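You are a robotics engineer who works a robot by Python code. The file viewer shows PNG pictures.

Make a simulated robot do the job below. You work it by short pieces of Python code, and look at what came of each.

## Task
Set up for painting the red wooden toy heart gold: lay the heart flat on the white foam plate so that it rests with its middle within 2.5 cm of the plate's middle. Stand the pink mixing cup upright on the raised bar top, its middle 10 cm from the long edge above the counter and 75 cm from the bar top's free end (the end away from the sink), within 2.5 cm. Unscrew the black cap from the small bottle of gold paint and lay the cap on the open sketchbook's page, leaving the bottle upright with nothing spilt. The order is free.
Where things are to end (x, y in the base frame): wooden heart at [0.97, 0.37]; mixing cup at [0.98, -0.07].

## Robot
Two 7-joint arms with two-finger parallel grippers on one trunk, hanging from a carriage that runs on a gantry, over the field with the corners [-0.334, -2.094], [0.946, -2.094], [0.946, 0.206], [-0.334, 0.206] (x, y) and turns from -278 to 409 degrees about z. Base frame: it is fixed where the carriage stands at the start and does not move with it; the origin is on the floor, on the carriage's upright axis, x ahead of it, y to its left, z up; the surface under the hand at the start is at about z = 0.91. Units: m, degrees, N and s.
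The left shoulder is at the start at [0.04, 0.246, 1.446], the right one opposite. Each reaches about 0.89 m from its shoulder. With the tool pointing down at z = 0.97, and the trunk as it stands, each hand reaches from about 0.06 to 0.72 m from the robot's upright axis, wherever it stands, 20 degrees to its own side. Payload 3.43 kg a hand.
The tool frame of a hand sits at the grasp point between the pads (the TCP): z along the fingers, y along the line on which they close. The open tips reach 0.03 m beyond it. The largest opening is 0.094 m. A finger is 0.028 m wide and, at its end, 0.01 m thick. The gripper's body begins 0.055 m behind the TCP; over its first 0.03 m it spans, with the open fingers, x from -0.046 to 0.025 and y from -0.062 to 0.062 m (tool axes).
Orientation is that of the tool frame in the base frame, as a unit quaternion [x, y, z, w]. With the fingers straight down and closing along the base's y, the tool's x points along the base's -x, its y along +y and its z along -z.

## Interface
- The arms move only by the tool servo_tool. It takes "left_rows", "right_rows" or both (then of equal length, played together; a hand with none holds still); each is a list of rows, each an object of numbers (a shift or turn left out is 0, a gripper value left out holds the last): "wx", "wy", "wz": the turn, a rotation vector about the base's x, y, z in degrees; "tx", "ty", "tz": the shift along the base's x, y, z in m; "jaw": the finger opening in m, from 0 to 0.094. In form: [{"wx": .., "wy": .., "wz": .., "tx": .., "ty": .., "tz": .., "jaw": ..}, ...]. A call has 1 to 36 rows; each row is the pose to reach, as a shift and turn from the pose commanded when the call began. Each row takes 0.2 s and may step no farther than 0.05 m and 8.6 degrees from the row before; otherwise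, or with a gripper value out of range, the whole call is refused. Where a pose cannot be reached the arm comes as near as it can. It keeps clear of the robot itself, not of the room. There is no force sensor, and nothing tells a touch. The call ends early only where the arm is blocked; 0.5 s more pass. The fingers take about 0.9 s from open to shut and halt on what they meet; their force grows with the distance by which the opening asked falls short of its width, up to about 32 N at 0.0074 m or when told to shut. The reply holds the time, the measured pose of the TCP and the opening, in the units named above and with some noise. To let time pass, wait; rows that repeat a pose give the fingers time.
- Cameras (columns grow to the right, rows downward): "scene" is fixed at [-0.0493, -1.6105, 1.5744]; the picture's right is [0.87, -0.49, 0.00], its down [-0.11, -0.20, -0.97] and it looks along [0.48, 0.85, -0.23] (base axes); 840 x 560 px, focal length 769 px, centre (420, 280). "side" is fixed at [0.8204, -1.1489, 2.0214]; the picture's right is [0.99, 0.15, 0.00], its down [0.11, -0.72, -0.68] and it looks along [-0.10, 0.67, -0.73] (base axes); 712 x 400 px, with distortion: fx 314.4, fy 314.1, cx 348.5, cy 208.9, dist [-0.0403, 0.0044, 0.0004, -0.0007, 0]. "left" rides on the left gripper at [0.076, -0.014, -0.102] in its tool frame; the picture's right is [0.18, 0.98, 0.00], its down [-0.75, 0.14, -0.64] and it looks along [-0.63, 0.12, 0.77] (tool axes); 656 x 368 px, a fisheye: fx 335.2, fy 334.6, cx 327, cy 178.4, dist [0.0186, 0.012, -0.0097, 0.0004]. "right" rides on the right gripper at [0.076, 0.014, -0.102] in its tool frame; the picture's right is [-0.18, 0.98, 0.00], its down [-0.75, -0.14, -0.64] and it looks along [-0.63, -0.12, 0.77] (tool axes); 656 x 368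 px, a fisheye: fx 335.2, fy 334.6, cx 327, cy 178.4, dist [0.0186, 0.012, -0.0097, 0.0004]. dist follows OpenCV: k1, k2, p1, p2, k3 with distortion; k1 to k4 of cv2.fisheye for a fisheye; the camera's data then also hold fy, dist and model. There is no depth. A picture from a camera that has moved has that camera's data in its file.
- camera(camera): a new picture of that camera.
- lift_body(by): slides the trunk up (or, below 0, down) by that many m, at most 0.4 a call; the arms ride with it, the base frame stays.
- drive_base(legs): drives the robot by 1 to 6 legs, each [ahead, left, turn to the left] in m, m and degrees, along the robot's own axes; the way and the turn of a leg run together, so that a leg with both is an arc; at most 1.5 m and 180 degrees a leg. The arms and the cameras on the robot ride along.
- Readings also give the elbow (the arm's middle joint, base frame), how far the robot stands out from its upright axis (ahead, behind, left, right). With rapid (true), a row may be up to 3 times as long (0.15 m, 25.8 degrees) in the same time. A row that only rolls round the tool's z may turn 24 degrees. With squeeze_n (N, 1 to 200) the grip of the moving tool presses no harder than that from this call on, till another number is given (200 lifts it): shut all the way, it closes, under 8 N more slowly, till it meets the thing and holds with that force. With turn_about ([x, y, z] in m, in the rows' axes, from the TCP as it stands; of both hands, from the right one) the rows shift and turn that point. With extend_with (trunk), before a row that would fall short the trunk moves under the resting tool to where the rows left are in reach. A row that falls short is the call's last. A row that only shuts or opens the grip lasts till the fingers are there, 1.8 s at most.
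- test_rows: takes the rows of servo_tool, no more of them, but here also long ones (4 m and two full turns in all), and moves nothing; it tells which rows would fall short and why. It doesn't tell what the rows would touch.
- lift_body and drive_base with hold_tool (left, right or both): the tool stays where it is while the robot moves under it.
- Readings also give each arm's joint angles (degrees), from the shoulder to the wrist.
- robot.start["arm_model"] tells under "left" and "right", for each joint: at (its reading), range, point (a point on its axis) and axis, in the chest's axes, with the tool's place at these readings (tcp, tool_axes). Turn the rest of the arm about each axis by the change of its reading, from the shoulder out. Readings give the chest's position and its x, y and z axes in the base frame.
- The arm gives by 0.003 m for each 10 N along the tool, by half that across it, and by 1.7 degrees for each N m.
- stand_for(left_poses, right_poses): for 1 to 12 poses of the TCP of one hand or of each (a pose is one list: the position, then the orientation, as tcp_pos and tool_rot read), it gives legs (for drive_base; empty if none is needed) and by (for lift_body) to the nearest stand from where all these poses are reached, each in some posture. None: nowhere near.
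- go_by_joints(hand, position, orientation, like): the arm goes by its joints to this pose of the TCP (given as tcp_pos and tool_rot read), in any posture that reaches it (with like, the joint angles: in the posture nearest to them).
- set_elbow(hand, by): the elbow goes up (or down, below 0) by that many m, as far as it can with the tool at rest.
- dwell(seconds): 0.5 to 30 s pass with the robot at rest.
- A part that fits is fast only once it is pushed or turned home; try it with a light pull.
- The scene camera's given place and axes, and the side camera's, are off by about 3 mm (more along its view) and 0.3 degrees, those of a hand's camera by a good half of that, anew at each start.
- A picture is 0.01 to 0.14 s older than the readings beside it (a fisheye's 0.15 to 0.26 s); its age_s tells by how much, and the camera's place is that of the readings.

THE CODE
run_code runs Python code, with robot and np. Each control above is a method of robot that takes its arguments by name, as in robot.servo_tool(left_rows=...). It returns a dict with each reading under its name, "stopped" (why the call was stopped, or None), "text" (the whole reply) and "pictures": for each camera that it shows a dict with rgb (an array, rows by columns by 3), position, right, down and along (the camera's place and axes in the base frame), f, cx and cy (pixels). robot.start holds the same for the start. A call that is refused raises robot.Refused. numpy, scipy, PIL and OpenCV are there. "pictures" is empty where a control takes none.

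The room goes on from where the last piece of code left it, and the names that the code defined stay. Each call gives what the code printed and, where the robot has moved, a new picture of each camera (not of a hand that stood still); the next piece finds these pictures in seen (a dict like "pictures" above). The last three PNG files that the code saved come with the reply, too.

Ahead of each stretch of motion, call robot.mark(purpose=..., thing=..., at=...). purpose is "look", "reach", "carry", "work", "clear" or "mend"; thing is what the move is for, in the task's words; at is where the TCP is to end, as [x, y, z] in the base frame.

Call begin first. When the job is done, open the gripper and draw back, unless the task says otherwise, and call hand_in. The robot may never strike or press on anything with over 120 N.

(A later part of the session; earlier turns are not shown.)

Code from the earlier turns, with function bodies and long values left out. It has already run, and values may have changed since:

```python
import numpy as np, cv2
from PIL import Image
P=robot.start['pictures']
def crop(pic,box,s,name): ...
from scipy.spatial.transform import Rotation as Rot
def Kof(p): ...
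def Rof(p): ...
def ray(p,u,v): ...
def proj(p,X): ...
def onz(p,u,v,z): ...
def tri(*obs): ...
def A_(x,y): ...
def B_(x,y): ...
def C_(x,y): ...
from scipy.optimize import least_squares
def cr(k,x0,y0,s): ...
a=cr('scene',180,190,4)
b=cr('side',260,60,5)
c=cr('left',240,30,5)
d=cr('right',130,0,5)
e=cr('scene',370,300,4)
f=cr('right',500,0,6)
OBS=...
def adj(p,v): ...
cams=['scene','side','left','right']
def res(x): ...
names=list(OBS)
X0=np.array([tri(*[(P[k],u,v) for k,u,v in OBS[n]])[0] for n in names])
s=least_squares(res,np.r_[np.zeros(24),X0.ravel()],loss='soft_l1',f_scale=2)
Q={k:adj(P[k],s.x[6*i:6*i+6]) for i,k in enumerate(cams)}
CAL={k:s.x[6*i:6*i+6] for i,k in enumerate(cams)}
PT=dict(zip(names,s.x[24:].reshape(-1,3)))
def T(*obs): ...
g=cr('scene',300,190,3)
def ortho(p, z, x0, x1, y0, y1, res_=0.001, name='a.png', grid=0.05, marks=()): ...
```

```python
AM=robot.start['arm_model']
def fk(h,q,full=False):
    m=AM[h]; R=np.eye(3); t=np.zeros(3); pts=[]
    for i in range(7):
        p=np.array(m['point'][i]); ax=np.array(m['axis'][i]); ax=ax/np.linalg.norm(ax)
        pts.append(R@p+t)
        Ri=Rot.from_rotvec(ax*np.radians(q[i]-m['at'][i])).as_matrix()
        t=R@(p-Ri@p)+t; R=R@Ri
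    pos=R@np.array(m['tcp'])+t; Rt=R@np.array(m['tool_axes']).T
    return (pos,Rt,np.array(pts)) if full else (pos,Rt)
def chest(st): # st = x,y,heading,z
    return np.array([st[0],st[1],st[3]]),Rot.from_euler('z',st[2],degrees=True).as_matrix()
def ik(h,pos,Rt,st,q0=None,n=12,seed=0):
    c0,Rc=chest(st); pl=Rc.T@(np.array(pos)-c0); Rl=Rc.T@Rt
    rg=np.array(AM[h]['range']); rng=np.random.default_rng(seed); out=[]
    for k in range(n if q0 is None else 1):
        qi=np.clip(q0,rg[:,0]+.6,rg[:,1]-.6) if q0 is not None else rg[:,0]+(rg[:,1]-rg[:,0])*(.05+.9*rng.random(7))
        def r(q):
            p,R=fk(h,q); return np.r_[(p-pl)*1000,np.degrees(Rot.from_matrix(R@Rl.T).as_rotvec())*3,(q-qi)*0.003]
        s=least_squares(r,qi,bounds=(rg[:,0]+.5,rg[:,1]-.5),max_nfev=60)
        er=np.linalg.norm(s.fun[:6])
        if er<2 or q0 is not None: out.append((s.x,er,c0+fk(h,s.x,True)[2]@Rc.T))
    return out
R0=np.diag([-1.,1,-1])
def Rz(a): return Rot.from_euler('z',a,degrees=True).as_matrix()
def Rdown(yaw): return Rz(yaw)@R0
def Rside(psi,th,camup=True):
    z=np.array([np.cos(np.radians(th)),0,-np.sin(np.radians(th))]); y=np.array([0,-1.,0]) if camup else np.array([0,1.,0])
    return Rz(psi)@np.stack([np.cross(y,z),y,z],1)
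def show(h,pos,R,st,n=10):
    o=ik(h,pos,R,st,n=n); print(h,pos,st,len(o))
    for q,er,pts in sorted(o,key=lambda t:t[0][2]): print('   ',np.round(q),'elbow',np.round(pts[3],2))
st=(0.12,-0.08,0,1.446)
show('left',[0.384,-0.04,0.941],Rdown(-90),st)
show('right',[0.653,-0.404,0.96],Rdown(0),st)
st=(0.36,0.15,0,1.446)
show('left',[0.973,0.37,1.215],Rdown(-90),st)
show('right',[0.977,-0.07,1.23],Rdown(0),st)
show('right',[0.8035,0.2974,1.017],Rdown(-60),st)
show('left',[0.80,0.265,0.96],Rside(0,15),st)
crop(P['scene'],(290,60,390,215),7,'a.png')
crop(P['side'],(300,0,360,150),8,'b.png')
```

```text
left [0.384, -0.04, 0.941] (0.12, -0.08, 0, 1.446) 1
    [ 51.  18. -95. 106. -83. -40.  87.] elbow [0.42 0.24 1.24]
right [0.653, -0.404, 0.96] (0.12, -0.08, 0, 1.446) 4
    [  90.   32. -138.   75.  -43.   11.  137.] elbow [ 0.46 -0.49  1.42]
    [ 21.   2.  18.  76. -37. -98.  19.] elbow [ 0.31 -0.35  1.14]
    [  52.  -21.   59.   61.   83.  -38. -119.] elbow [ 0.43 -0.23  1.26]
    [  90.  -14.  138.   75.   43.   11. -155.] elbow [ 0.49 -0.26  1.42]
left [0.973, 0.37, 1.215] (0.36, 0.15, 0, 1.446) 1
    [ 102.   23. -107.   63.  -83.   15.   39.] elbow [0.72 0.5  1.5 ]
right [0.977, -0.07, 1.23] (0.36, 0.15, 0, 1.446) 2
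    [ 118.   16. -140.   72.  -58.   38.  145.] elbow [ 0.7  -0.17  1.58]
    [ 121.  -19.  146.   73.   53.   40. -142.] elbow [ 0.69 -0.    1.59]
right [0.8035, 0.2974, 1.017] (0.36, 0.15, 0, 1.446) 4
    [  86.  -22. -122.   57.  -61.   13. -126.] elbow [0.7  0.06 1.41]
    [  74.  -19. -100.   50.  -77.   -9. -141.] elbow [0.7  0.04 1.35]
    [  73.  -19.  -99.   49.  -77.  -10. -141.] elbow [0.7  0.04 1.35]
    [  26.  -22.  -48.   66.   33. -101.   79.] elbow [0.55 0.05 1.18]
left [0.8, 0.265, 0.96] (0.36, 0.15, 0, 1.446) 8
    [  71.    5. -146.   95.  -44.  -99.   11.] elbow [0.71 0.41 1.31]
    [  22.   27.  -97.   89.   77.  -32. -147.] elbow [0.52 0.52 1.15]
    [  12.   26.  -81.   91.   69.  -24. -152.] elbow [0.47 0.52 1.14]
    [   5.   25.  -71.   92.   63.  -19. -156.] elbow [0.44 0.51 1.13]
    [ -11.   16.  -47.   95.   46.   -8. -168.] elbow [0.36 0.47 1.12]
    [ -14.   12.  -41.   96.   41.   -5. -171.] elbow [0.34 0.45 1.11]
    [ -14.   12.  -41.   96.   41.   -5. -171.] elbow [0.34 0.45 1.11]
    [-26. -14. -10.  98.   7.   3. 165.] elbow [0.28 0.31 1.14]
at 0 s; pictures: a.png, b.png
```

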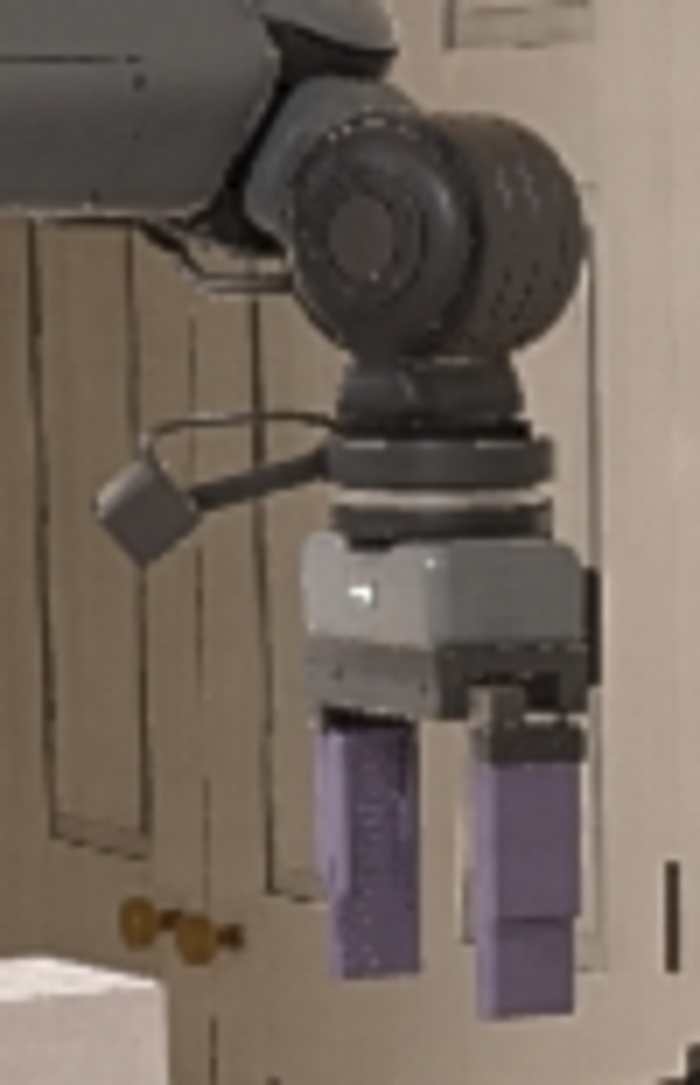

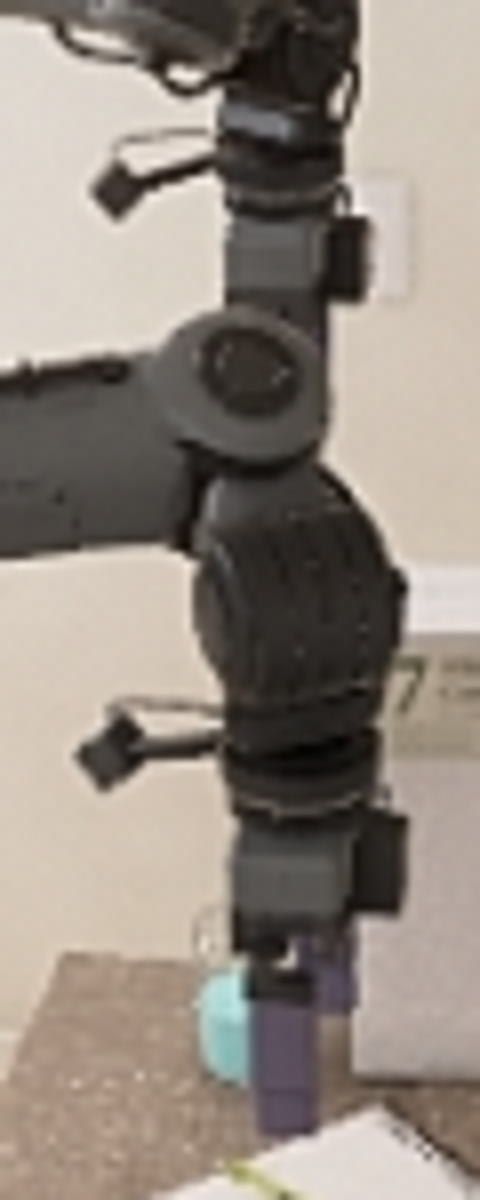

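```python
def quat(R): return Rot.from_matrix(R).as_quat().tolist()
def pose(p,R): return list(map(float,p))+quat(R)
print(robot.stand_for(left_poses=[pose([0.384,-0.04,0.941],Rdown(-90)),pose([0.384,-0.04,1.1],Rdown(-90))],right_poses=[pose([0.653,-0.404,0.96],Rdown(0)),pose([0.653,-0.404,1.3],Rdown(0))])['text'])
print(robot.stand_for(left_poses=[pose([0.973,0.37,1.21],Rdown(-90)),pose([0.973,0.37,1.32],Rdown(-90)),pose([0.8035,0.2974,1.017],Rdown(115)),pose([0.6,0.2,0.96],Rdown(0))],right_poses=[pose([0.977,-0.07,1.22],Rdown(0)),pose([0.977,-0.07,1.33],Rdown(0)),pose([0.80,0.255,0.96],Rside(65,18))])['text'])
print(proj(Q['scene'],P['right']['position']), np.array([147,510])/7+[290,60]-.5)
def scan(h,pos,R,st):
    # all postures, by fixing joint 3
    c0,Rc=chest(st); pl=Rc.T@(np.array(pos)-c0); Rl=Rc.T@R; rg=np.array(AM[h]['range']); out=[]
    for j3 in range(-140,141,20):
        seen_=[]
        for q0 in ([90,20,80,-50,10,120],[90,20,80,-50,10,-120],[90,20,80,-50,10,0],[10,10,90,40,-10,-150],[10,10,90,0,-10,150],[10,10,90,0,-80,0],[10,10,90,0,50,0]):
            idx=[0,1,3,4,5,6]
            def r(x):
                q=np.insert(x,2,j3); p,R_=fk(h,q); return np.r_[(p-pl)*1000,np.degrees(Rot.from_matrix(R_@Rl.T).as_rotvec())*3]
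            s=least_squares(r,np.array(q0,float),bounds=(rg[idx,0],rg[idx,1]),max_nfev=25)
            if np.linalg.norm(s.fun)<2:
                q=np.insert(s.x,2,j3)
                if not any(np.abs(q-z).max()<3 for z in seen_):
                    seen_.append(q); print('   ',np.round(q),'elbow',np.round(c0+Rc@fk(h,q,True)[2][3],2))
st=(0.10,-0.05,0,1.446)
print('heart'); scan('left',[0.384,-0.04,0.941],Rdown(-90),st)
print('cup'); scan('right',[0.653,-0.404,0.96],Rdown(0),st)
st=(0.33,0.12,0,1.446)
print('cap'); scan('left',[0.8035,0.2974,1.017],Rdown(115),st)
print('hold'); scan('right',[0.80,0.255,0.96],Rside(65,18),st)
```

```text
legs: [[0.15, -0.075, 0.0]]
by: 0.0
legs: [[0.375, 0.15, 0.0]]
by: 0.0
[[315.0721 136.4718]] [310.5    132.3571]
heart
    [  90.   -8. -140.  106.  -41.  -12.  109.] elbow [0.47 0.13 1.42]
    [  74.    6. -120.  103.  -62.  -23.   96.] elbow [0.46 0.2  1.34]
    [  57.   13. -100.  100.  -79.  -35.   87.] elbow [0.42 0.24 1.26]
    [  18.   11.  -80.   99.   84. -110.  -94.] elbow [0.25 0.23 1.13]
    [   3.   10.  -60.  106.   43. -101.  -73.] elbow [0.17 0.23 1.11]
    [ -8.   5. -40. 108. -10. -99. -40.] elbow [0.12 0.2  1.11]
    [ -11.  -10.  -20.  102.  -67. -104.   -5.] elbow [0.11 0.13 1.11]
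cup
    [  89.   31. -140.   68.  -42.   16.  134.] elbow [ 0.44 -0.45  1.42]
    [  81.   36. -120.   64.  -55.    8.  122.] elbow [ 0.42 -0.47  1.39]
    [  72.   38. -100.   61.  -64.   -2.  113.] elbow [ 0.41 -0.48  1.35]
    [ 63.  38. -80.  57. -72. -14. 105.] elbow [ 0.4  -0.48  1.32]
    [ 54.  36. -60.  54. -78. -27.  98.] elbow [ 0.38 -0.47  1.29]
    [ 47.  32. -40.  52. -82. -41.  90.] elbow [ 0.37 -0.46  1.26]
    [ 41.  27. -20.  50. -84. -57.  82.] elbow [ 0.36 -0.44  1.23]
    [ 37.  19.   0.  50. -84. -75.  72.] elbow [ 0.36 -0.41  1.21]
    [ 30.   4.   0.  62.  61. -94. -63.] elbow [ 0.33 -0.32  1.17]
    [ 29.   8.  20.  62. -60. -94.  39.] elbow [ 0.33 -0.35  1.17]
    [ 41.  -5.  20.  50.  84. -74. -96.] elbow [ 0.38 -0.28  1.21]
    [ 27.   7.  20.  65. -53. -94.  32.] elbow [ 0.32 -0.35  1.16]
    [  47.  -10.   40.   50.   84.  -55. -107.] elbow [ 0.4  -0.25  1.24]
    [  55.  -14.   60.   52.   81.  -38. -115.] elbow [ 0.42 -0.24  1.26]
    [  63.  -16.   80.   55.   76.  -22. -124.] elbow [ 0.44 -0.23  1.3 ]
    [  72.  -16.  100.   59.   68.   -7. -133.] elbow [ 0.46 -0.23  1.34]
    [  81.  -13.  120.   63.   57.    6. -144.] elbow [ 0.47 -0.24  1.38]
    [  89.   -8.  140.   68.   42.   16. -158.] elbow [ 0.48 -0.27  1.42]
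cap
    [ 101.   21. -140.   97.  -43.    6.  -81.] elbow [0.69 0.47 1.49]
    [  90.   29. -120.   94.  -60.   -3.  -91.] elbow [0.68 0.51 1.43]
    [  77.   33. -100.   92.  -73.  -12.  -97.] elbow [0.66 0.53 1.37]
    [  63.   34.  -80.   89.  -84.  -22. -103.] elbow [0.64 0.53 1.32]
    [  12.    5.  -20.   99.   27. -110.  108.] elbow [0.47 0.39 1.12]
    [  10.   -7.    0.   99.  -22. -110.  137.] elbow [0.46 0.32 1.12]
hold
    [  64.    5. -140.   70.   39.  -10.  -97.] elbow [ 0.67 -0.13  1.28]
    [  55.   13. -120.   73.   27.   -2. -113.] elbow [ 0.64 -0.17  1.24]
    [  44.   16. -100.   74.   14.    2. -128.] elbow [ 0.6  -0.19  1.2 ]
    [  33.   17.  -80.   74.   -0.    3. -143.] elbow [ 0.56 -0.19  1.17]
    [  22.   13.  -60.   74.  -14.    2. -158.] elbow [ 0.51 -0.17  1.14]
    [  6.  -6. -20.  70. -41. -12. 169.] elbow [ 0.44 -0.08  1.12]
    [  3. -19.   0.  68. -51. -24. 152.] elbow [ 0.42 -0.02  1.13]
at 0 s; pictures: scene, side
```

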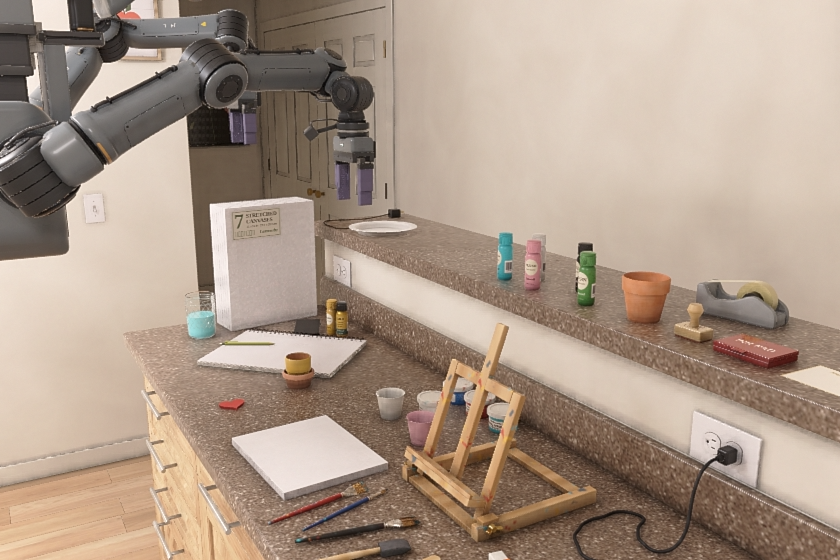

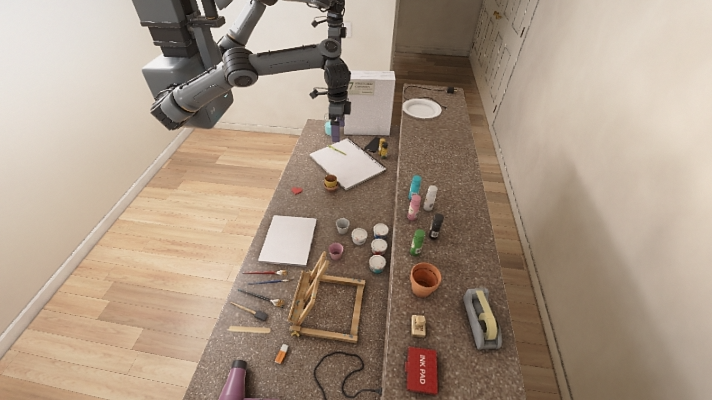

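```python
print('post',T(e(338,240),b(321,963)),'mast',T(e(529,100),b(331,1008)))
from scipy.spatial.transform import Slerp
CUR={}; LAST={}
def sync(r,hands=('left','right')):
    for h in hands: CUR[h]=[np.array(r[h+'_tcp_pos'],float),Rot.from_quat(r[h+'_tool_rot']).as_matrix()]
def dense(h,wps,start=None,rnd=0.04):
    # wps: list of (pos,R or None,jaw or None); turn between neighbours < 180 deg
    p0,Rs=start if start is not None else CUR[h]
    ps=[np.array(p0,float)];Rl=[Rs];js=[JAW[h]]
    for w in wps:
        ps.append(np.array(w[0],float)); Rl.append(w[1] if w[1] is not None else Rl[-1]); js.append(w[2] if len(w)>2 and w[2] is not None else js[-1])
    ps=np.array(ps); rr=Rot.from_matrix(np.array(Rl))
    L=np.maximum(np.maximum(np.linalg.norm(np.diff(ps,axis=0),axis=1),(rr[1:]*rr[:-1].inv()).magnitude()*0.33),1e-4)
    t=np.r_[0,np.cumsum(L)]; n=600; u=np.linspace(0,t[-1],n)
    pp=np.stack([np.interp(u,t,ps[:,i]) for i in range(3)],1); qq=Slerp(t,rr)(np.clip(u,0,t[-1])).as_quat()
    for i in range(1,n):
        if qq[i]@qq[i-1]<0: qq[i]*=-1
    jj=np.interp(u,t,js)
    k=int(min(n//3,rnd/t[-1]*n))
    if k>0 and len(wps)>1:
        def sm(A):
            ext=np.r_[2*A[0]-A[k:0:-1],A,2*A[-1]-A[-2:-k-2:-1]]
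            return np.stack([np.convolve(ext[:,i],np.ones(2*k+1)/(2*k+1),'valid') for i in range(A.shape[1])],1)
        pp=sm(pp); qq=sm(qq)
    return pp,Rot.from_quat(qq),jj
def cost(D,v,w):
    pp,rr,jj=D
    return np.r_[0,np.cumsum(np.maximum(np.maximum(np.linalg.norm(np.diff(pp,axis=0),axis=1)/v,np.degrees((rr[1:]*rr[:-1].inv()).magnitude())/w),1e-9))]
def mkrows(h,D,N,v,w,start=None):
    pp,rr,jj=D; cs=cost(D,v,w); p0,Rs=start if start is not None else CUR[h]
    sp=np.minimum(1,np.minimum((np.arange(N)+1)/2.5,(N-np.arange(N))/3.)); sfrac=np.cumsum(sp)/sp.sum()
    rows=[];prev=np.zeros(3); idx=np.arange(len(pp)); sl=Slerp(idx,rr)
    for s_ in sfrac:
        i=min(np.interp(s_*cs[-1],cs,idx),idx[-1])
        p=np.array([np.interp(i,idx,pp[:,k]) for k in range(3)]); rv=(sl(i)*Rot.from_matrix(Rs).inv()).as_rotvec(); n_=np.linalg.norm(rv)
        if n_>1e-6:
            cands=[rv/n_*(n_+2*np.pi*m) for m in(-1,0,1)]; rv=min(cands,key=lambda c_:np.linalg.norm(c_-prev))
        prev=rv; dd=p-p0; rv=np.degrees(rv)
        rows.append(dict(tx=float(dd[0]),ty=float(dd[1]),tz=float(dd[2]),wx=float(rv[0]),wy=float(rv[1]),wz=float(rv[2]),jaw=float(np.interp(i,idx,jj))))
    return rows
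def plan(left=None,right=None,v=0.042,w=8.2,rnd=0.04,starts={},nmin=3):
    W={h:x for h,x in(('left',left),('right',right)) if x}
    D={h:dense(h,x,starts.get(h),rnd) for h,x in W.items()}
    N=max(nmin,int(np.ceil(max(cost(D[h],v,w)[-1] for h in D)+1.8)))
    return {h+'_rows':mkrows(h,D[h],N,v,w,starts.get(h)) for h in D}
def rep(r):
    LAST.update(r)
    print('t',r['time_s'],'stopped',r['stopped'],'base',r['robot x, y, heading'],'chest',r['chest position'])
    for h in('left','right'):
        R=Rot.from_quat(r[h+'_tool_rot']).as_matrix()
        print(h,r[h+'_tcp_pos'],'err',np.round(np.array(r[h+'_tcp_pos'])-CUR[h][0],4),np.round(np.degrees(Rot.from_matrix(R@CUR[h][1].T).as_rotvec()),1),'open',r[h+'_opening'],'q',r[h+'_joint angles'],'elb',r[h+'_elbow'])
def play(rows,**kw):
    r=robot.servo_tool(**rows,**kw)
    for k,rw in rows.items():
        h=k[:-5]; l=rw[-1]
        CUR[h]=[CUR[h][0]+[l.get('tx',0),l.get('ty',0),l.get('tz',0)],Rot.from_rotvec(np.radians([l.get('wx',0),l.get('wy',0),l.get('wz',0)])).as_matrix()@CUR[h][1]]
        for x in rw:
            if 'jaw' in x: JAW[h]=x['jaw']
    rep(r)
    if r['stopped']: print(r['text'])
    return r
JAW={'left':0.094,'right':0.094}
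sync(robot.start)
off=np.array([0.12,-0.07,0])
rows=plan(left=[(np.array([0.384,-0.041,1.16])-off,Rdown(-90),0.075),(np.array([0.384,-0.041,0.941])-off,None)],
          right=[(np.array([0.653,-0.404,1.2])-off,Rdown(0),0.085),(np.array([0.653,-0.404,0.96])-off,None)])
print(len(rows['left_rows'])); print(robot.test_rows(**rows)['text'])
```

```text
post (array([ 0.6406, -0.5404,  1.1209]), array([0.0001, 0.0001])) mast (array([ 0.6718, -0.6317,  1.2053]), array([0.0021, 0.0021]))
19
every row is in reach
at 0 s; pictures: scene, side
```

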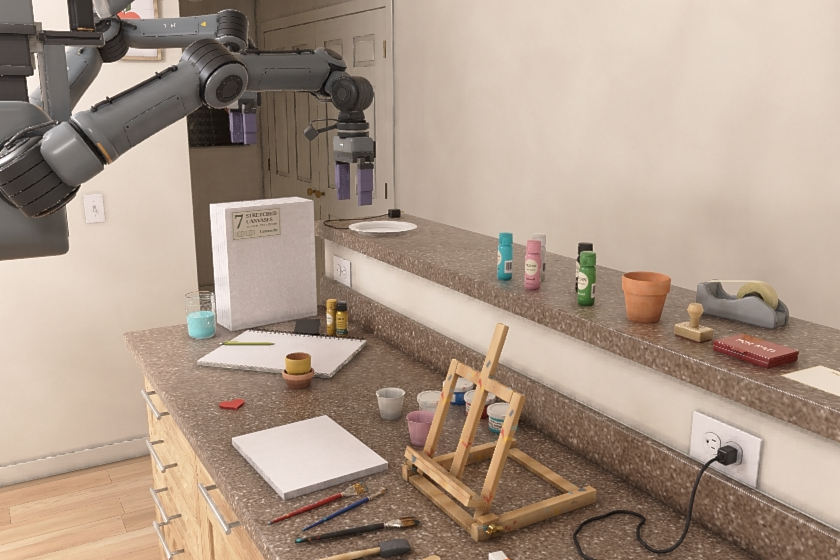

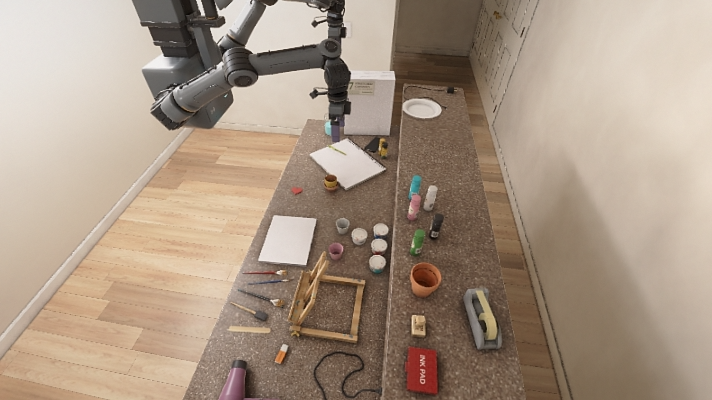

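```python
robot.mark(purpose='reach',thing='red wooden heart (left hand) and pink mixing cup (right hand)',at=[0.384,-0.041,0.941])
r=robot.drive_base(legs=[[0.12,-0.07,0]]); sync(r); rep(r)
rows=plan(left=[([0.384,-0.041,1.16],Rdown(-90),0.075),([0.384,-0.041,1.02],None)],
          right=[([0.653,-0.404,1.2],Rdown(0),0.085),([0.653,-0.404,1.06],None)])
t=robot.test_rows(**rows)['text']; print(t)
if 'every row' in t: r=play(rows)
```

```text
t 1.5 stopped None base [0.1181, -0.0707, 0.1] chest [0.1197, -0.069, 1.446]
left [0.6636, 0.2219, 1.4862] err [0. 0. 0.] [0. 0. 0.] open 0.0944 q [146.0, 17.1, -146.7, 70.7, -83.7, 59.0, 118.9] elb [0.3634, 0.2606, 1.7015]
right [0.7525, -0.2287, 1.3861] err [0. 0. 0.] [0. 0. 0.] open 0.094 q [122.7, -0.6, -139.6, 44.1, -83.7, 57.0, 122.7] elb [0.4585, -0.289, 1.6113]
every row is in reach
t 5.7 stopped None base [0.1185, -0.071, 0.1] chest [0.1201, -0.0693, 1.446]
left [0.3846, -0.0413, 1.0209] err [ 0.0006 -0.0003  0.0009] [ 0.1 -0.1 -0. ] open 0.0752 q [98.1, -1.9, -131.0, 120.5, -49.8, -12.2, 114.7] elb [0.4958, 0.1422, 1.4729]
right [0.6534, -0.4051, 1.0606] err [ 0.0004 -0.0011  0.0006] [ 0.2 -0.1  0.2] open 0.0851 q [97.5, 42.1, -125.8, 83.7, -59.7, 8.8, 132.2] elb [0.4308, -0.5238, 1.4655]
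at 6 s; pictures: scene, right, left, side
```

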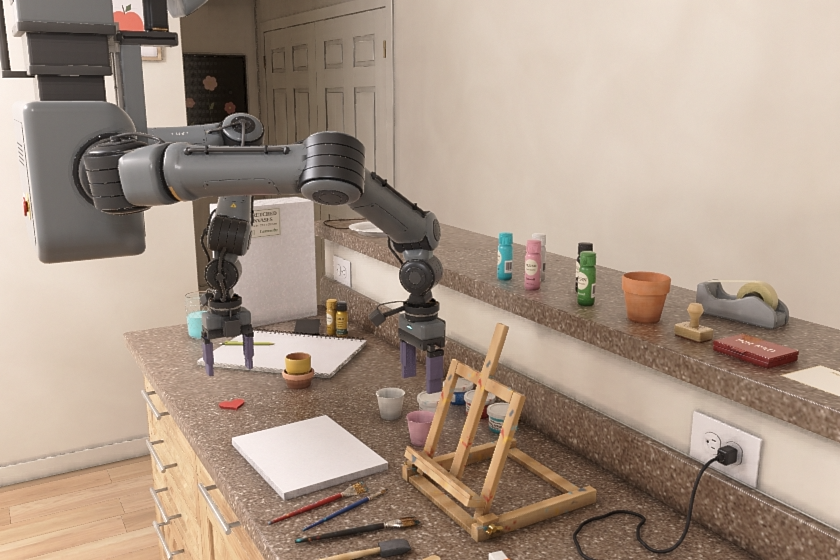

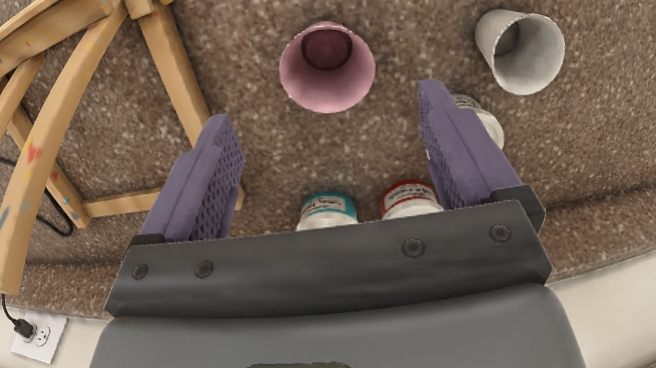

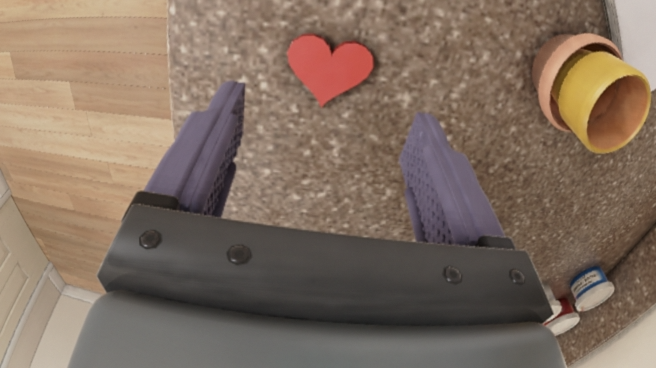

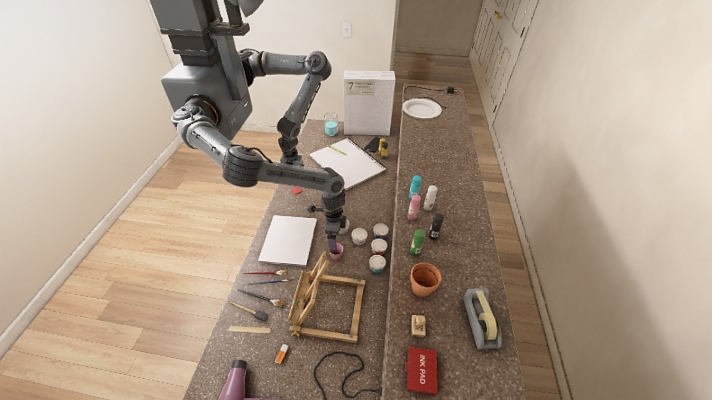

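```python
S1=dict(seen)
def fix(pic,k): return adj(pic,CAL[k]) if k in('scene','side') else pic
i1=ortho(S1['left'],0.914,0.33,0.44,-0.1,0.01,0.0002,None,0.01)
i2=ortho(S1['right'],0.963,0.598,0.708,-0.46,-0.35,0.0002,None,0.01)
Image.fromarray(np.hstack([i1,i2])).save('a.png')
crop(S1['left'],(270,20,390,120),8,'b.png')
crop(S1['scene'],(210,388,256,420),20,'c.png')
```

```text
at 6 s; pictures: a.png, b.png, c.png
```

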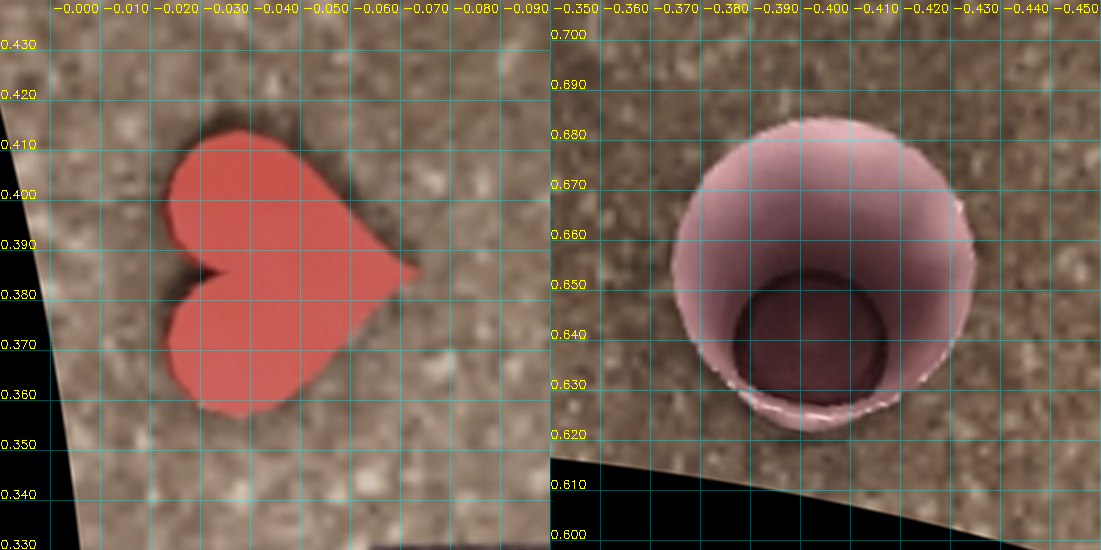

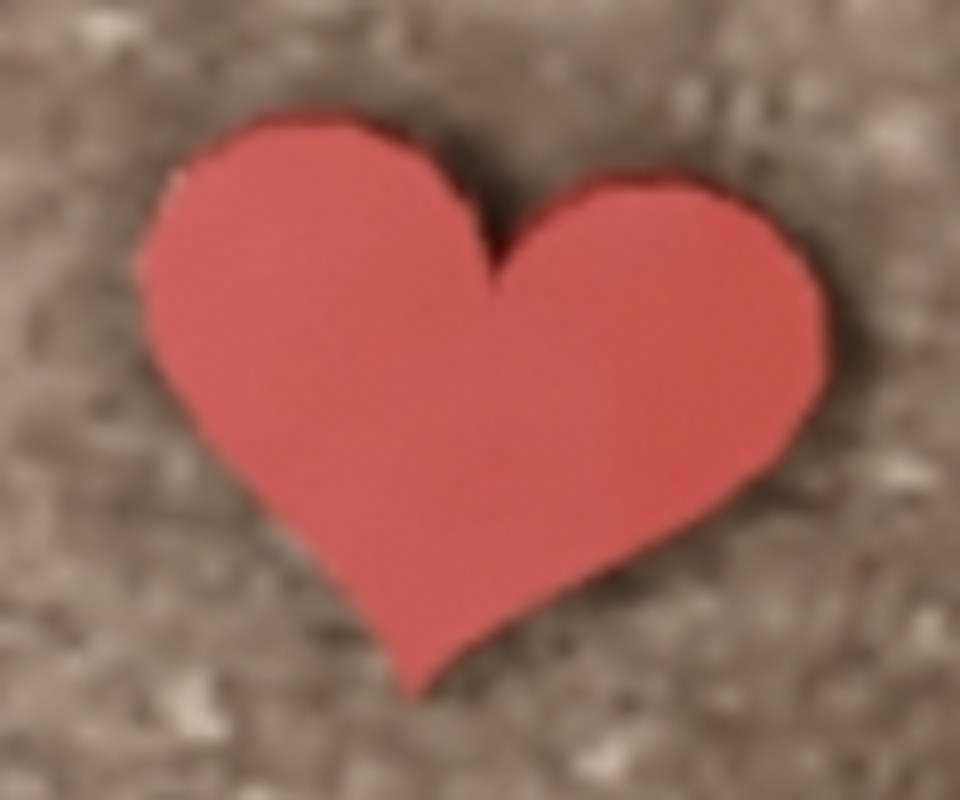

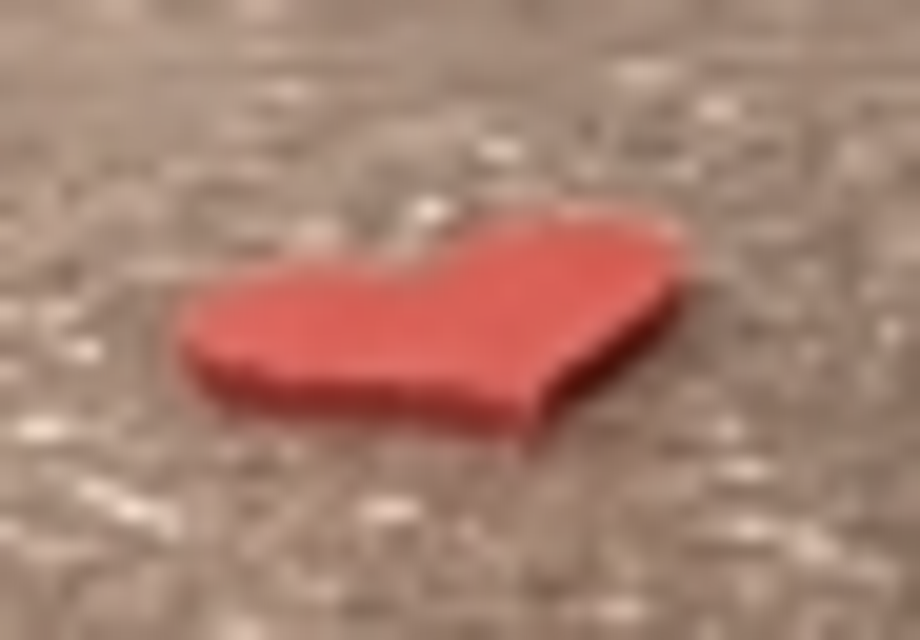

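```python
def patch(p,x,y,z,hs=0.03,res_=0.001):
    xs=np.arange(x+hs,x-hs,-res_); ys=np.arange(y+hs,y-hs,-res_); XX,YY=np.meshgrid(xs,ys,indexing='ij')
    uv=proj(p,np.stack([XX.ravel(),YY.ravel(),np.full(XX.size,z)],1)).reshape(*XX.shape,2).astype(np.float32)
    g_=cv2.cvtColor(np.ascontiguousarray(p['rgb']),cv2.COLOR_RGB2GRAY).astype(np.float32)
    im=cv2.remap(g_,uv[...,0],uv[...,1],cv2.INTER_CUBIC)
    return cv2.GaussianBlur(im,(0,0),1.2)-cv2.GaussianBlur(im,(0,0),5)
def stereo(p1,p2,x,y,z,hs=0.025,m=0.01):
    res_=0.001
    A=patch(p1,x,y,z,hs); B=patch(p2,x,y,z,hs+m)
    C=cv2.matchTemplate(B,A,cv2.TM_CCOEFF_NORMED); i,j=np.unravel_index(C.argmax(),C.shape)
    if not(0<i<C.shape[0]-1 and 0<j<C.shape[1]-1): return None
    di=(C[i-1,j]-C[i+1,j])/(2*(C[i-1,j]-2*C[i,j]+C[i+1,j])); dj=(C[i,j-1]-C[i,j+1])/(2*(C[i,j-1]-2*C[i,j]+C[i,j+1]))
    X2=[x-((i+di)*res_-m),y-((j+dj)*res_-m),z]
    X,er=tri((p1,*proj(p1,[x,y,z])[0]),(p2,*proj(p2,X2)[0]))
    return np.round(X,4),round(float(C.max()),2),np.round(er[0],4)
for xy in[(0.72,-0.40),(0.66,-0.335),(0.74,-0.45),(0.68,-0.46),(0.72,-0.2),(0.7,-0.15)]:
    print('RR',stereo(S1['right'],P['right'],*xy,0.91,0.018))
for xy in[(0.62,-0.12),(0.68,-0.15),(0.7,-0.1),(0.66,-0.18)]:
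    print('L1R0',stereo(S1['left'],P['right'],*xy,0.91),'L1L0',stereo(S1['left'],P['left'],*xy,0.91),'L1R1',stereo(S1['left'],S1['right'],*xy,0.91))
hl=cr('left',270,20,8); hs_=cr('scene',210,388,20)
print('tip',tri((S1['left'],*hl(412,700)[1:]),(Q['scene'],*hs_(532,398)[1:])))
print('notch',tri((S1['left'],*hl(496,290)[1:]),(Q['scene'],*hs_(425,290)[1:])))
# fingertips as the model puts them
def overlay(pic,h,pts,name,box,s=4):
    im=Image.fromarray(pic['rgb']).crop(box); im=np.array(im.resize((im.width*s,im.height*s),Image.BICUBIC))
    for uv in proj(pic,pts): cv2.circle(im,(int(round((uv[0]+.5-box[0])*s)),int(round((uv[1]+.5-box[1])*s))),2,(0,255,0),-1)
    Image.fromarray(im).save(name)
def toolpts(h,loc): return np.array(LAST[h+'_tcp_pos'])+np.array(loc)@Rot.from_quat(LAST[h+'_tool_rot']).as_matrix().T
def tips(h):
    o=LAST[h+'_opening']/2
    return toolpts(h,[[sx*0.014,sy*(o+t),0.03] for sx in(-1,1) for sy in(-1,1) for t in(0,0.01)])
overlay(S1['left'],'left',tips('left'),'a.png',(190,60,470,200))
overlay(S1['right'],'right',tips('right'),'b.png',(190,60,470,200))
```

```text
RR (array([ 0.7171, -0.3998,  0.9149]), 0.32, np.float64(0.0002))
RR (array([ 0.658 , -0.3357,  0.9138]), 0.95, np.float64(0.0007))
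RR (array([ 0.7358, -0.4486,  0.9168]), 0.88, np.float64(0.0002))
RR (array([ 0.6767, -0.4578,  0.9185]), 0.21, np.float64(0.0001))
RR (array([ 0.718 , -0.2016,  0.9122]), 0.42, np.float64(0.0007))
RR (array([ 0.6986, -0.1511,  0.9112]), 0.97, np.float64(0.0008))
L1R0 (array([ 0.628 , -0.1213,  0.9051]), 0.1, np.float64(0.0031)) L1L0 (array([ 0.6146, -0.1175,  0.915 ]), 0.31, np.float64(0.0009)) L1R1 (array([ 0.6204, -0.1208,  0.9089]), 0.27, np.float64(0.0006))
L1R0 (array([ 0.6783, -0.1518,  0.91  ]), 0.44, np.float64(0.0025)) L1L0 (array([ 0.675 , -0.1477,  0.9137]), 0.83, np.float64(0.0007)) L1R1 (array([ 0.6792, -0.1504,  0.9093]), 0.93, np.float64(0.0012))
L1R0 (array([ 0.6969, -0.1016,  0.9107]), 0.96, np.float64(0.0027)) L1L0 (array([ 0.6946, -0.0986,  0.9139]), 0.82, np.float64(0.0009)) L1R1 (array([ 0.6993, -0.1005,  0.909 ]), 0.95, np.float64(0.0013))
L1R0 (array([ 0.6579, -0.1813,  0.9103]), 0.43, np.float64(0.0023)) L1L0 (array([ 0.6556, -0.1777,  0.9135]), 0.78, np.float64(0.001)) L1R1 (array([ 0.6597, -0.1806,  0.9093]), 0.5, np.float64(0.0009))
tip (array([ 0.385 , -0.0737,  0.9142]), array([0.0008, 0.0008]))
notch (array([ 0.3849, -0.0354,  0.9129]), array([0.001, 0.001]))
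at 6 s; pictures: a.png, b.png
```

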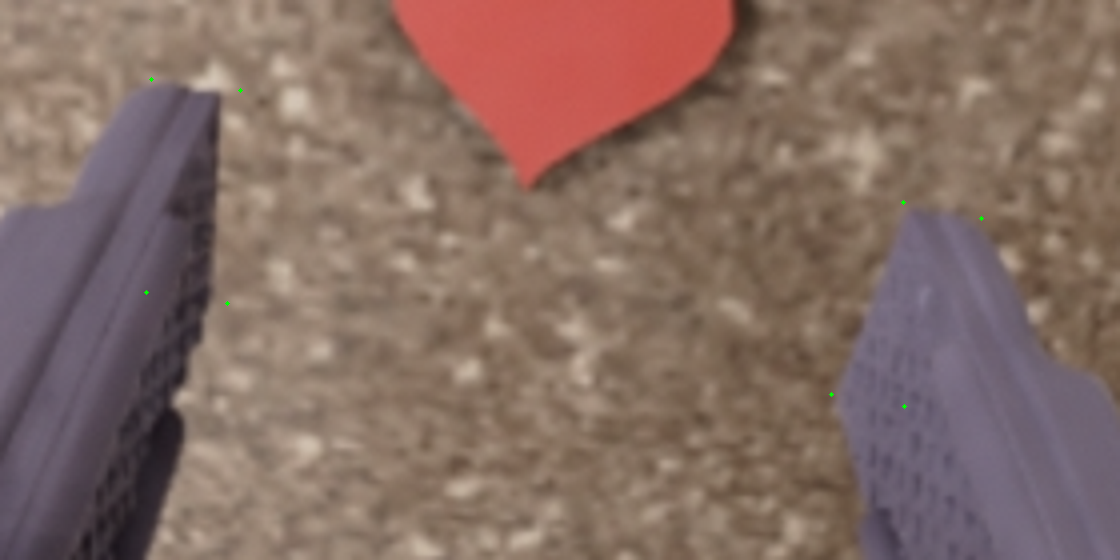

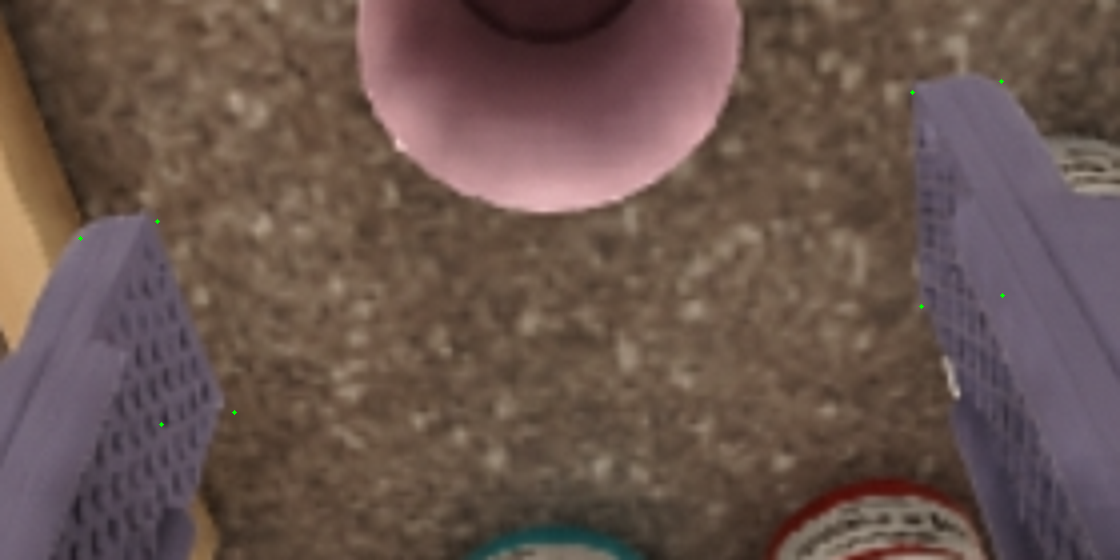

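```python
robot.mark(purpose='reach',thing='red wooden heart (left hand) and pink mixing cup (right hand)',at=[0.385,-0.040,0.940])
rows=plan(left=[([0.3848,-0.040,0.9398],Rdown(-90),0.072)],right=[([0.6538,-0.4038,0.965],Rdown(0),0.08)],v=0.02)
r=play(rows)
if r['stopped'] is None and r['left_tcp_pos'][2]<0.9415:
    r=play(dict(left_rows=[dict(jaw=0.0)],right_rows=[dict(jaw=0.0)]),squeeze_n=10)
```

```text
t 7.7 stopped None base [0.1185, -0.071, 0.1] chest [0.12, -0.0693, 1.4463]
left [0.3853, -0.0405, 0.9403] err [ 0.0005 -0.0005  0.0005] [ 0.2 -0.  -0. ] open 0.0759 q [80.0, 3.0, -129.2, 108.2, -54.6, -21.1, 101.7] elb [0.4883, 0.1701, 1.3654]
right [0.654, -0.405, 0.9659] err [ 0.0002 -0.0012  0.0009] [0.3 0.  0.1] open 0.081 q [84.0, 37.7, -123.5, 72.3, -52.9, 6.2, 128.1] elb [0.4424, -0.4995, 1.401]
t 10.1 stopped None base [0.1185, -0.071, 0.1] chest [0.1201, -0.0693, 1.4464]
left [0.3856, -0.0406, 0.9402] err [ 0.0008 -0.0006  0.0004] [ 0.2 -0.  -0. ] open 0.055 q [80.0, 3.0, -129.2, 108.2, -54.5, -21.1, 101.7] elb [0.4883, 0.1701, 1.3654]
right [0.6545, -0.4051, 0.9664] err [ 0.0007 -0.0013  0.0014] [0.2 0.  0.1] open 0.0575 q [84.1, 37.7, -123.5, 72.3, -52.9, 6.2, 128.1] elb [0.4424, -0.4995, 1.401]
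at 10 s; pictures: scene, right, left, side
```

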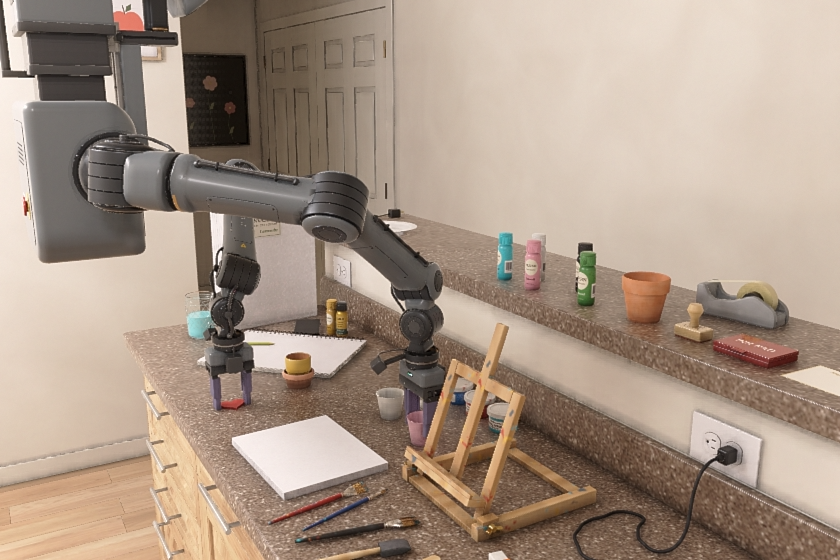

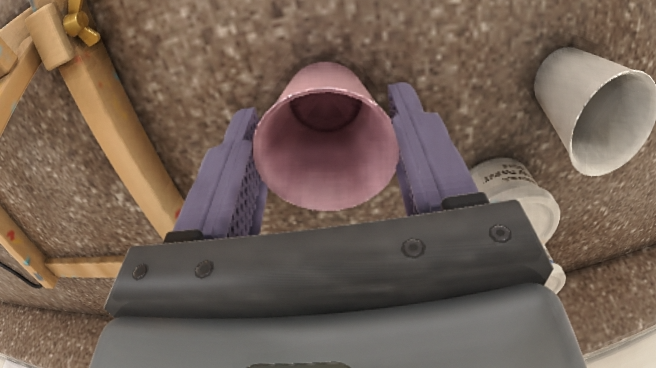

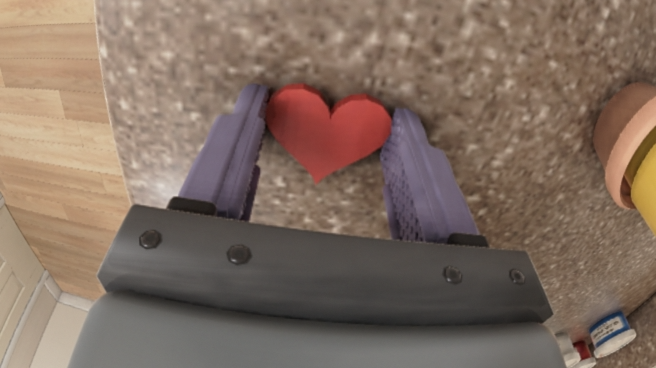

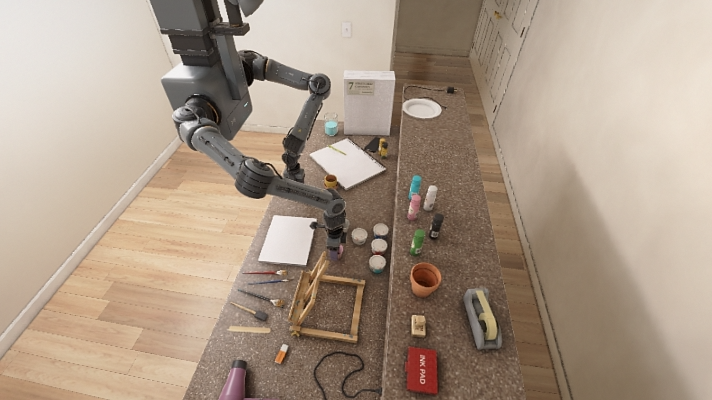

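```python
S2=dict(seen)
off=np.array([0.365-0.1195,0.15+0.07,0])
PL=np.array([0.9735,0.3705,0]); CU=np.array([0.977,-0.072,0])
def Z(z): return np.array([0,0,z])
L=[([0.385,-0.04,1.04],None),(PL-off+Z(1.29),None)]; Rr=[([0.654,-0.400,1.08],None),(CU-off+Z(1.31),None)]
t=robot.test_rows(**plan(left=L+[(PL-off+Z(1.205),None)],right=Rr+[(CU-off+Z(1.228),None)]))['text']; print(t)
if 'every row' in t:
    robot.mark(purpose='carry',thing='red wooden heart to the foam plate, pink mixing cup to the bar top',at=[0.9735,0.3705,1.212])
    r=play(plan(left=L,right=Rr,v=0.036))
```

```text
every row is in reach
t 14.2 stopped None base [0.1185, -0.071, 0.1] chest [0.1199, -0.0693, 1.4456]
left [0.7289, 0.1481, 1.2896] err [ 0.0009 -0.0024 -0.0004] [ 0.2  0.1 -0.3] open 0.055 q [117.8, 18.9, -125.7, 67.8, -76.5, 33.8, 44.3] elb [0.4601, 0.2651, 1.5863]
right [0.7322, -0.2923, 1.3104] err [ 0.0007 -0.0003  0.0004] [ 0.2 -0.  -0.1] open 0.0574 q [120.8, 18.1, -129.2, 66.5, -75.8, 38.0, 133.1] elb [0.4516, -0.3953, 1.5957]
at 14 s; pictures: scene, right, left, side
```

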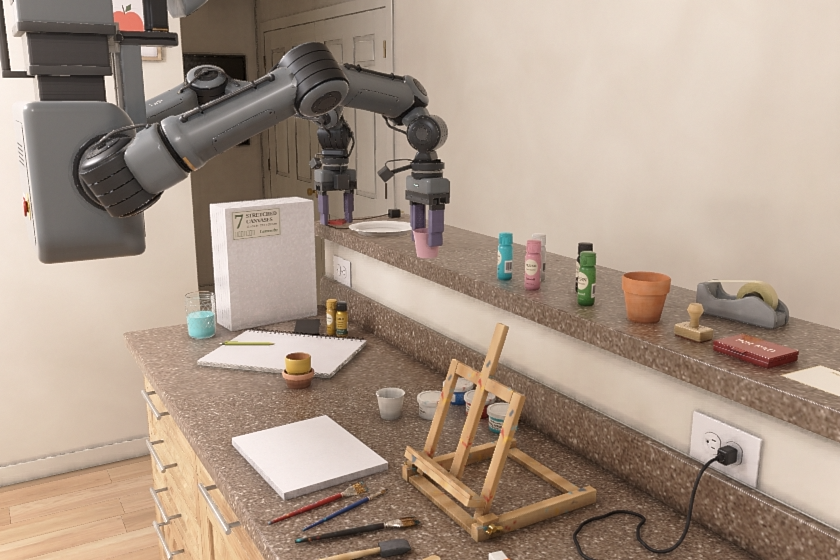

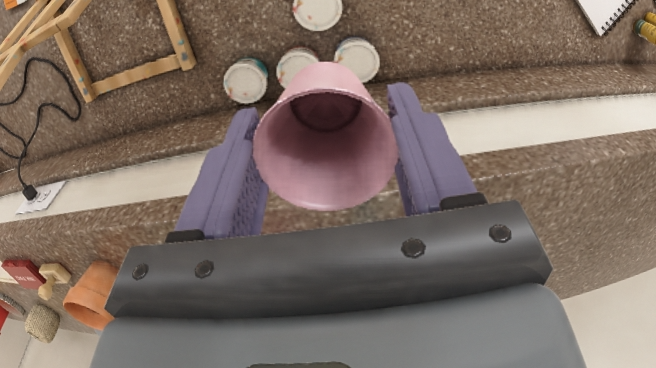

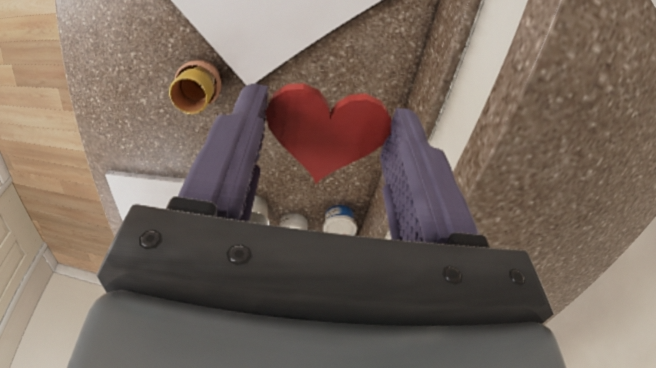

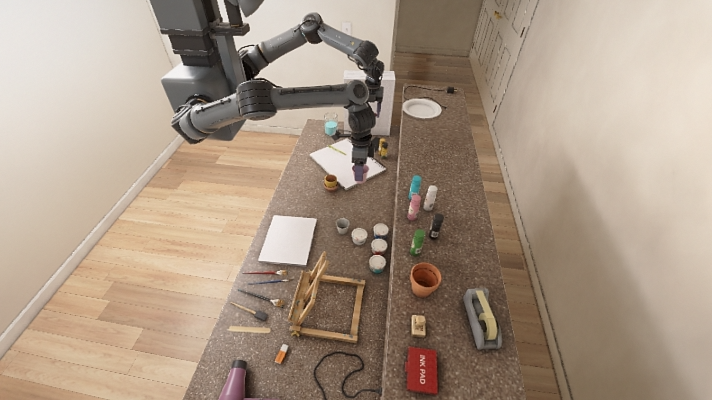

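```python
S3=dict(seen)
r=robot.drive_base(legs=[[float(off[0]),float(off[1]),0]]); sync(r); rep(r)
```

```text
t 16.6 stopped None base [0.3625, 0.1581, 0.0] chest [0.3621, 0.1571, 1.4464]
left [0.9702, 0.376, 1.2899] err [0. 0. 0.] [0. 0. 0.] open 0.055 q [117.8, 18.9, -125.7, 67.7, -76.5, 33.8, 44.2] elb [0.7028, 0.4892, 1.5843]
right [0.9752, -0.064, 1.3108] err [0. 0. 0.] [0. 0. 0.] open 0.0573 q [120.7, 18.1, -129.2, 66.5, -75.9, 38.0, 133.1] elb [0.6953, -0.1724, 1.5982]
at 17 s; pictures: scene, right, left, side
```

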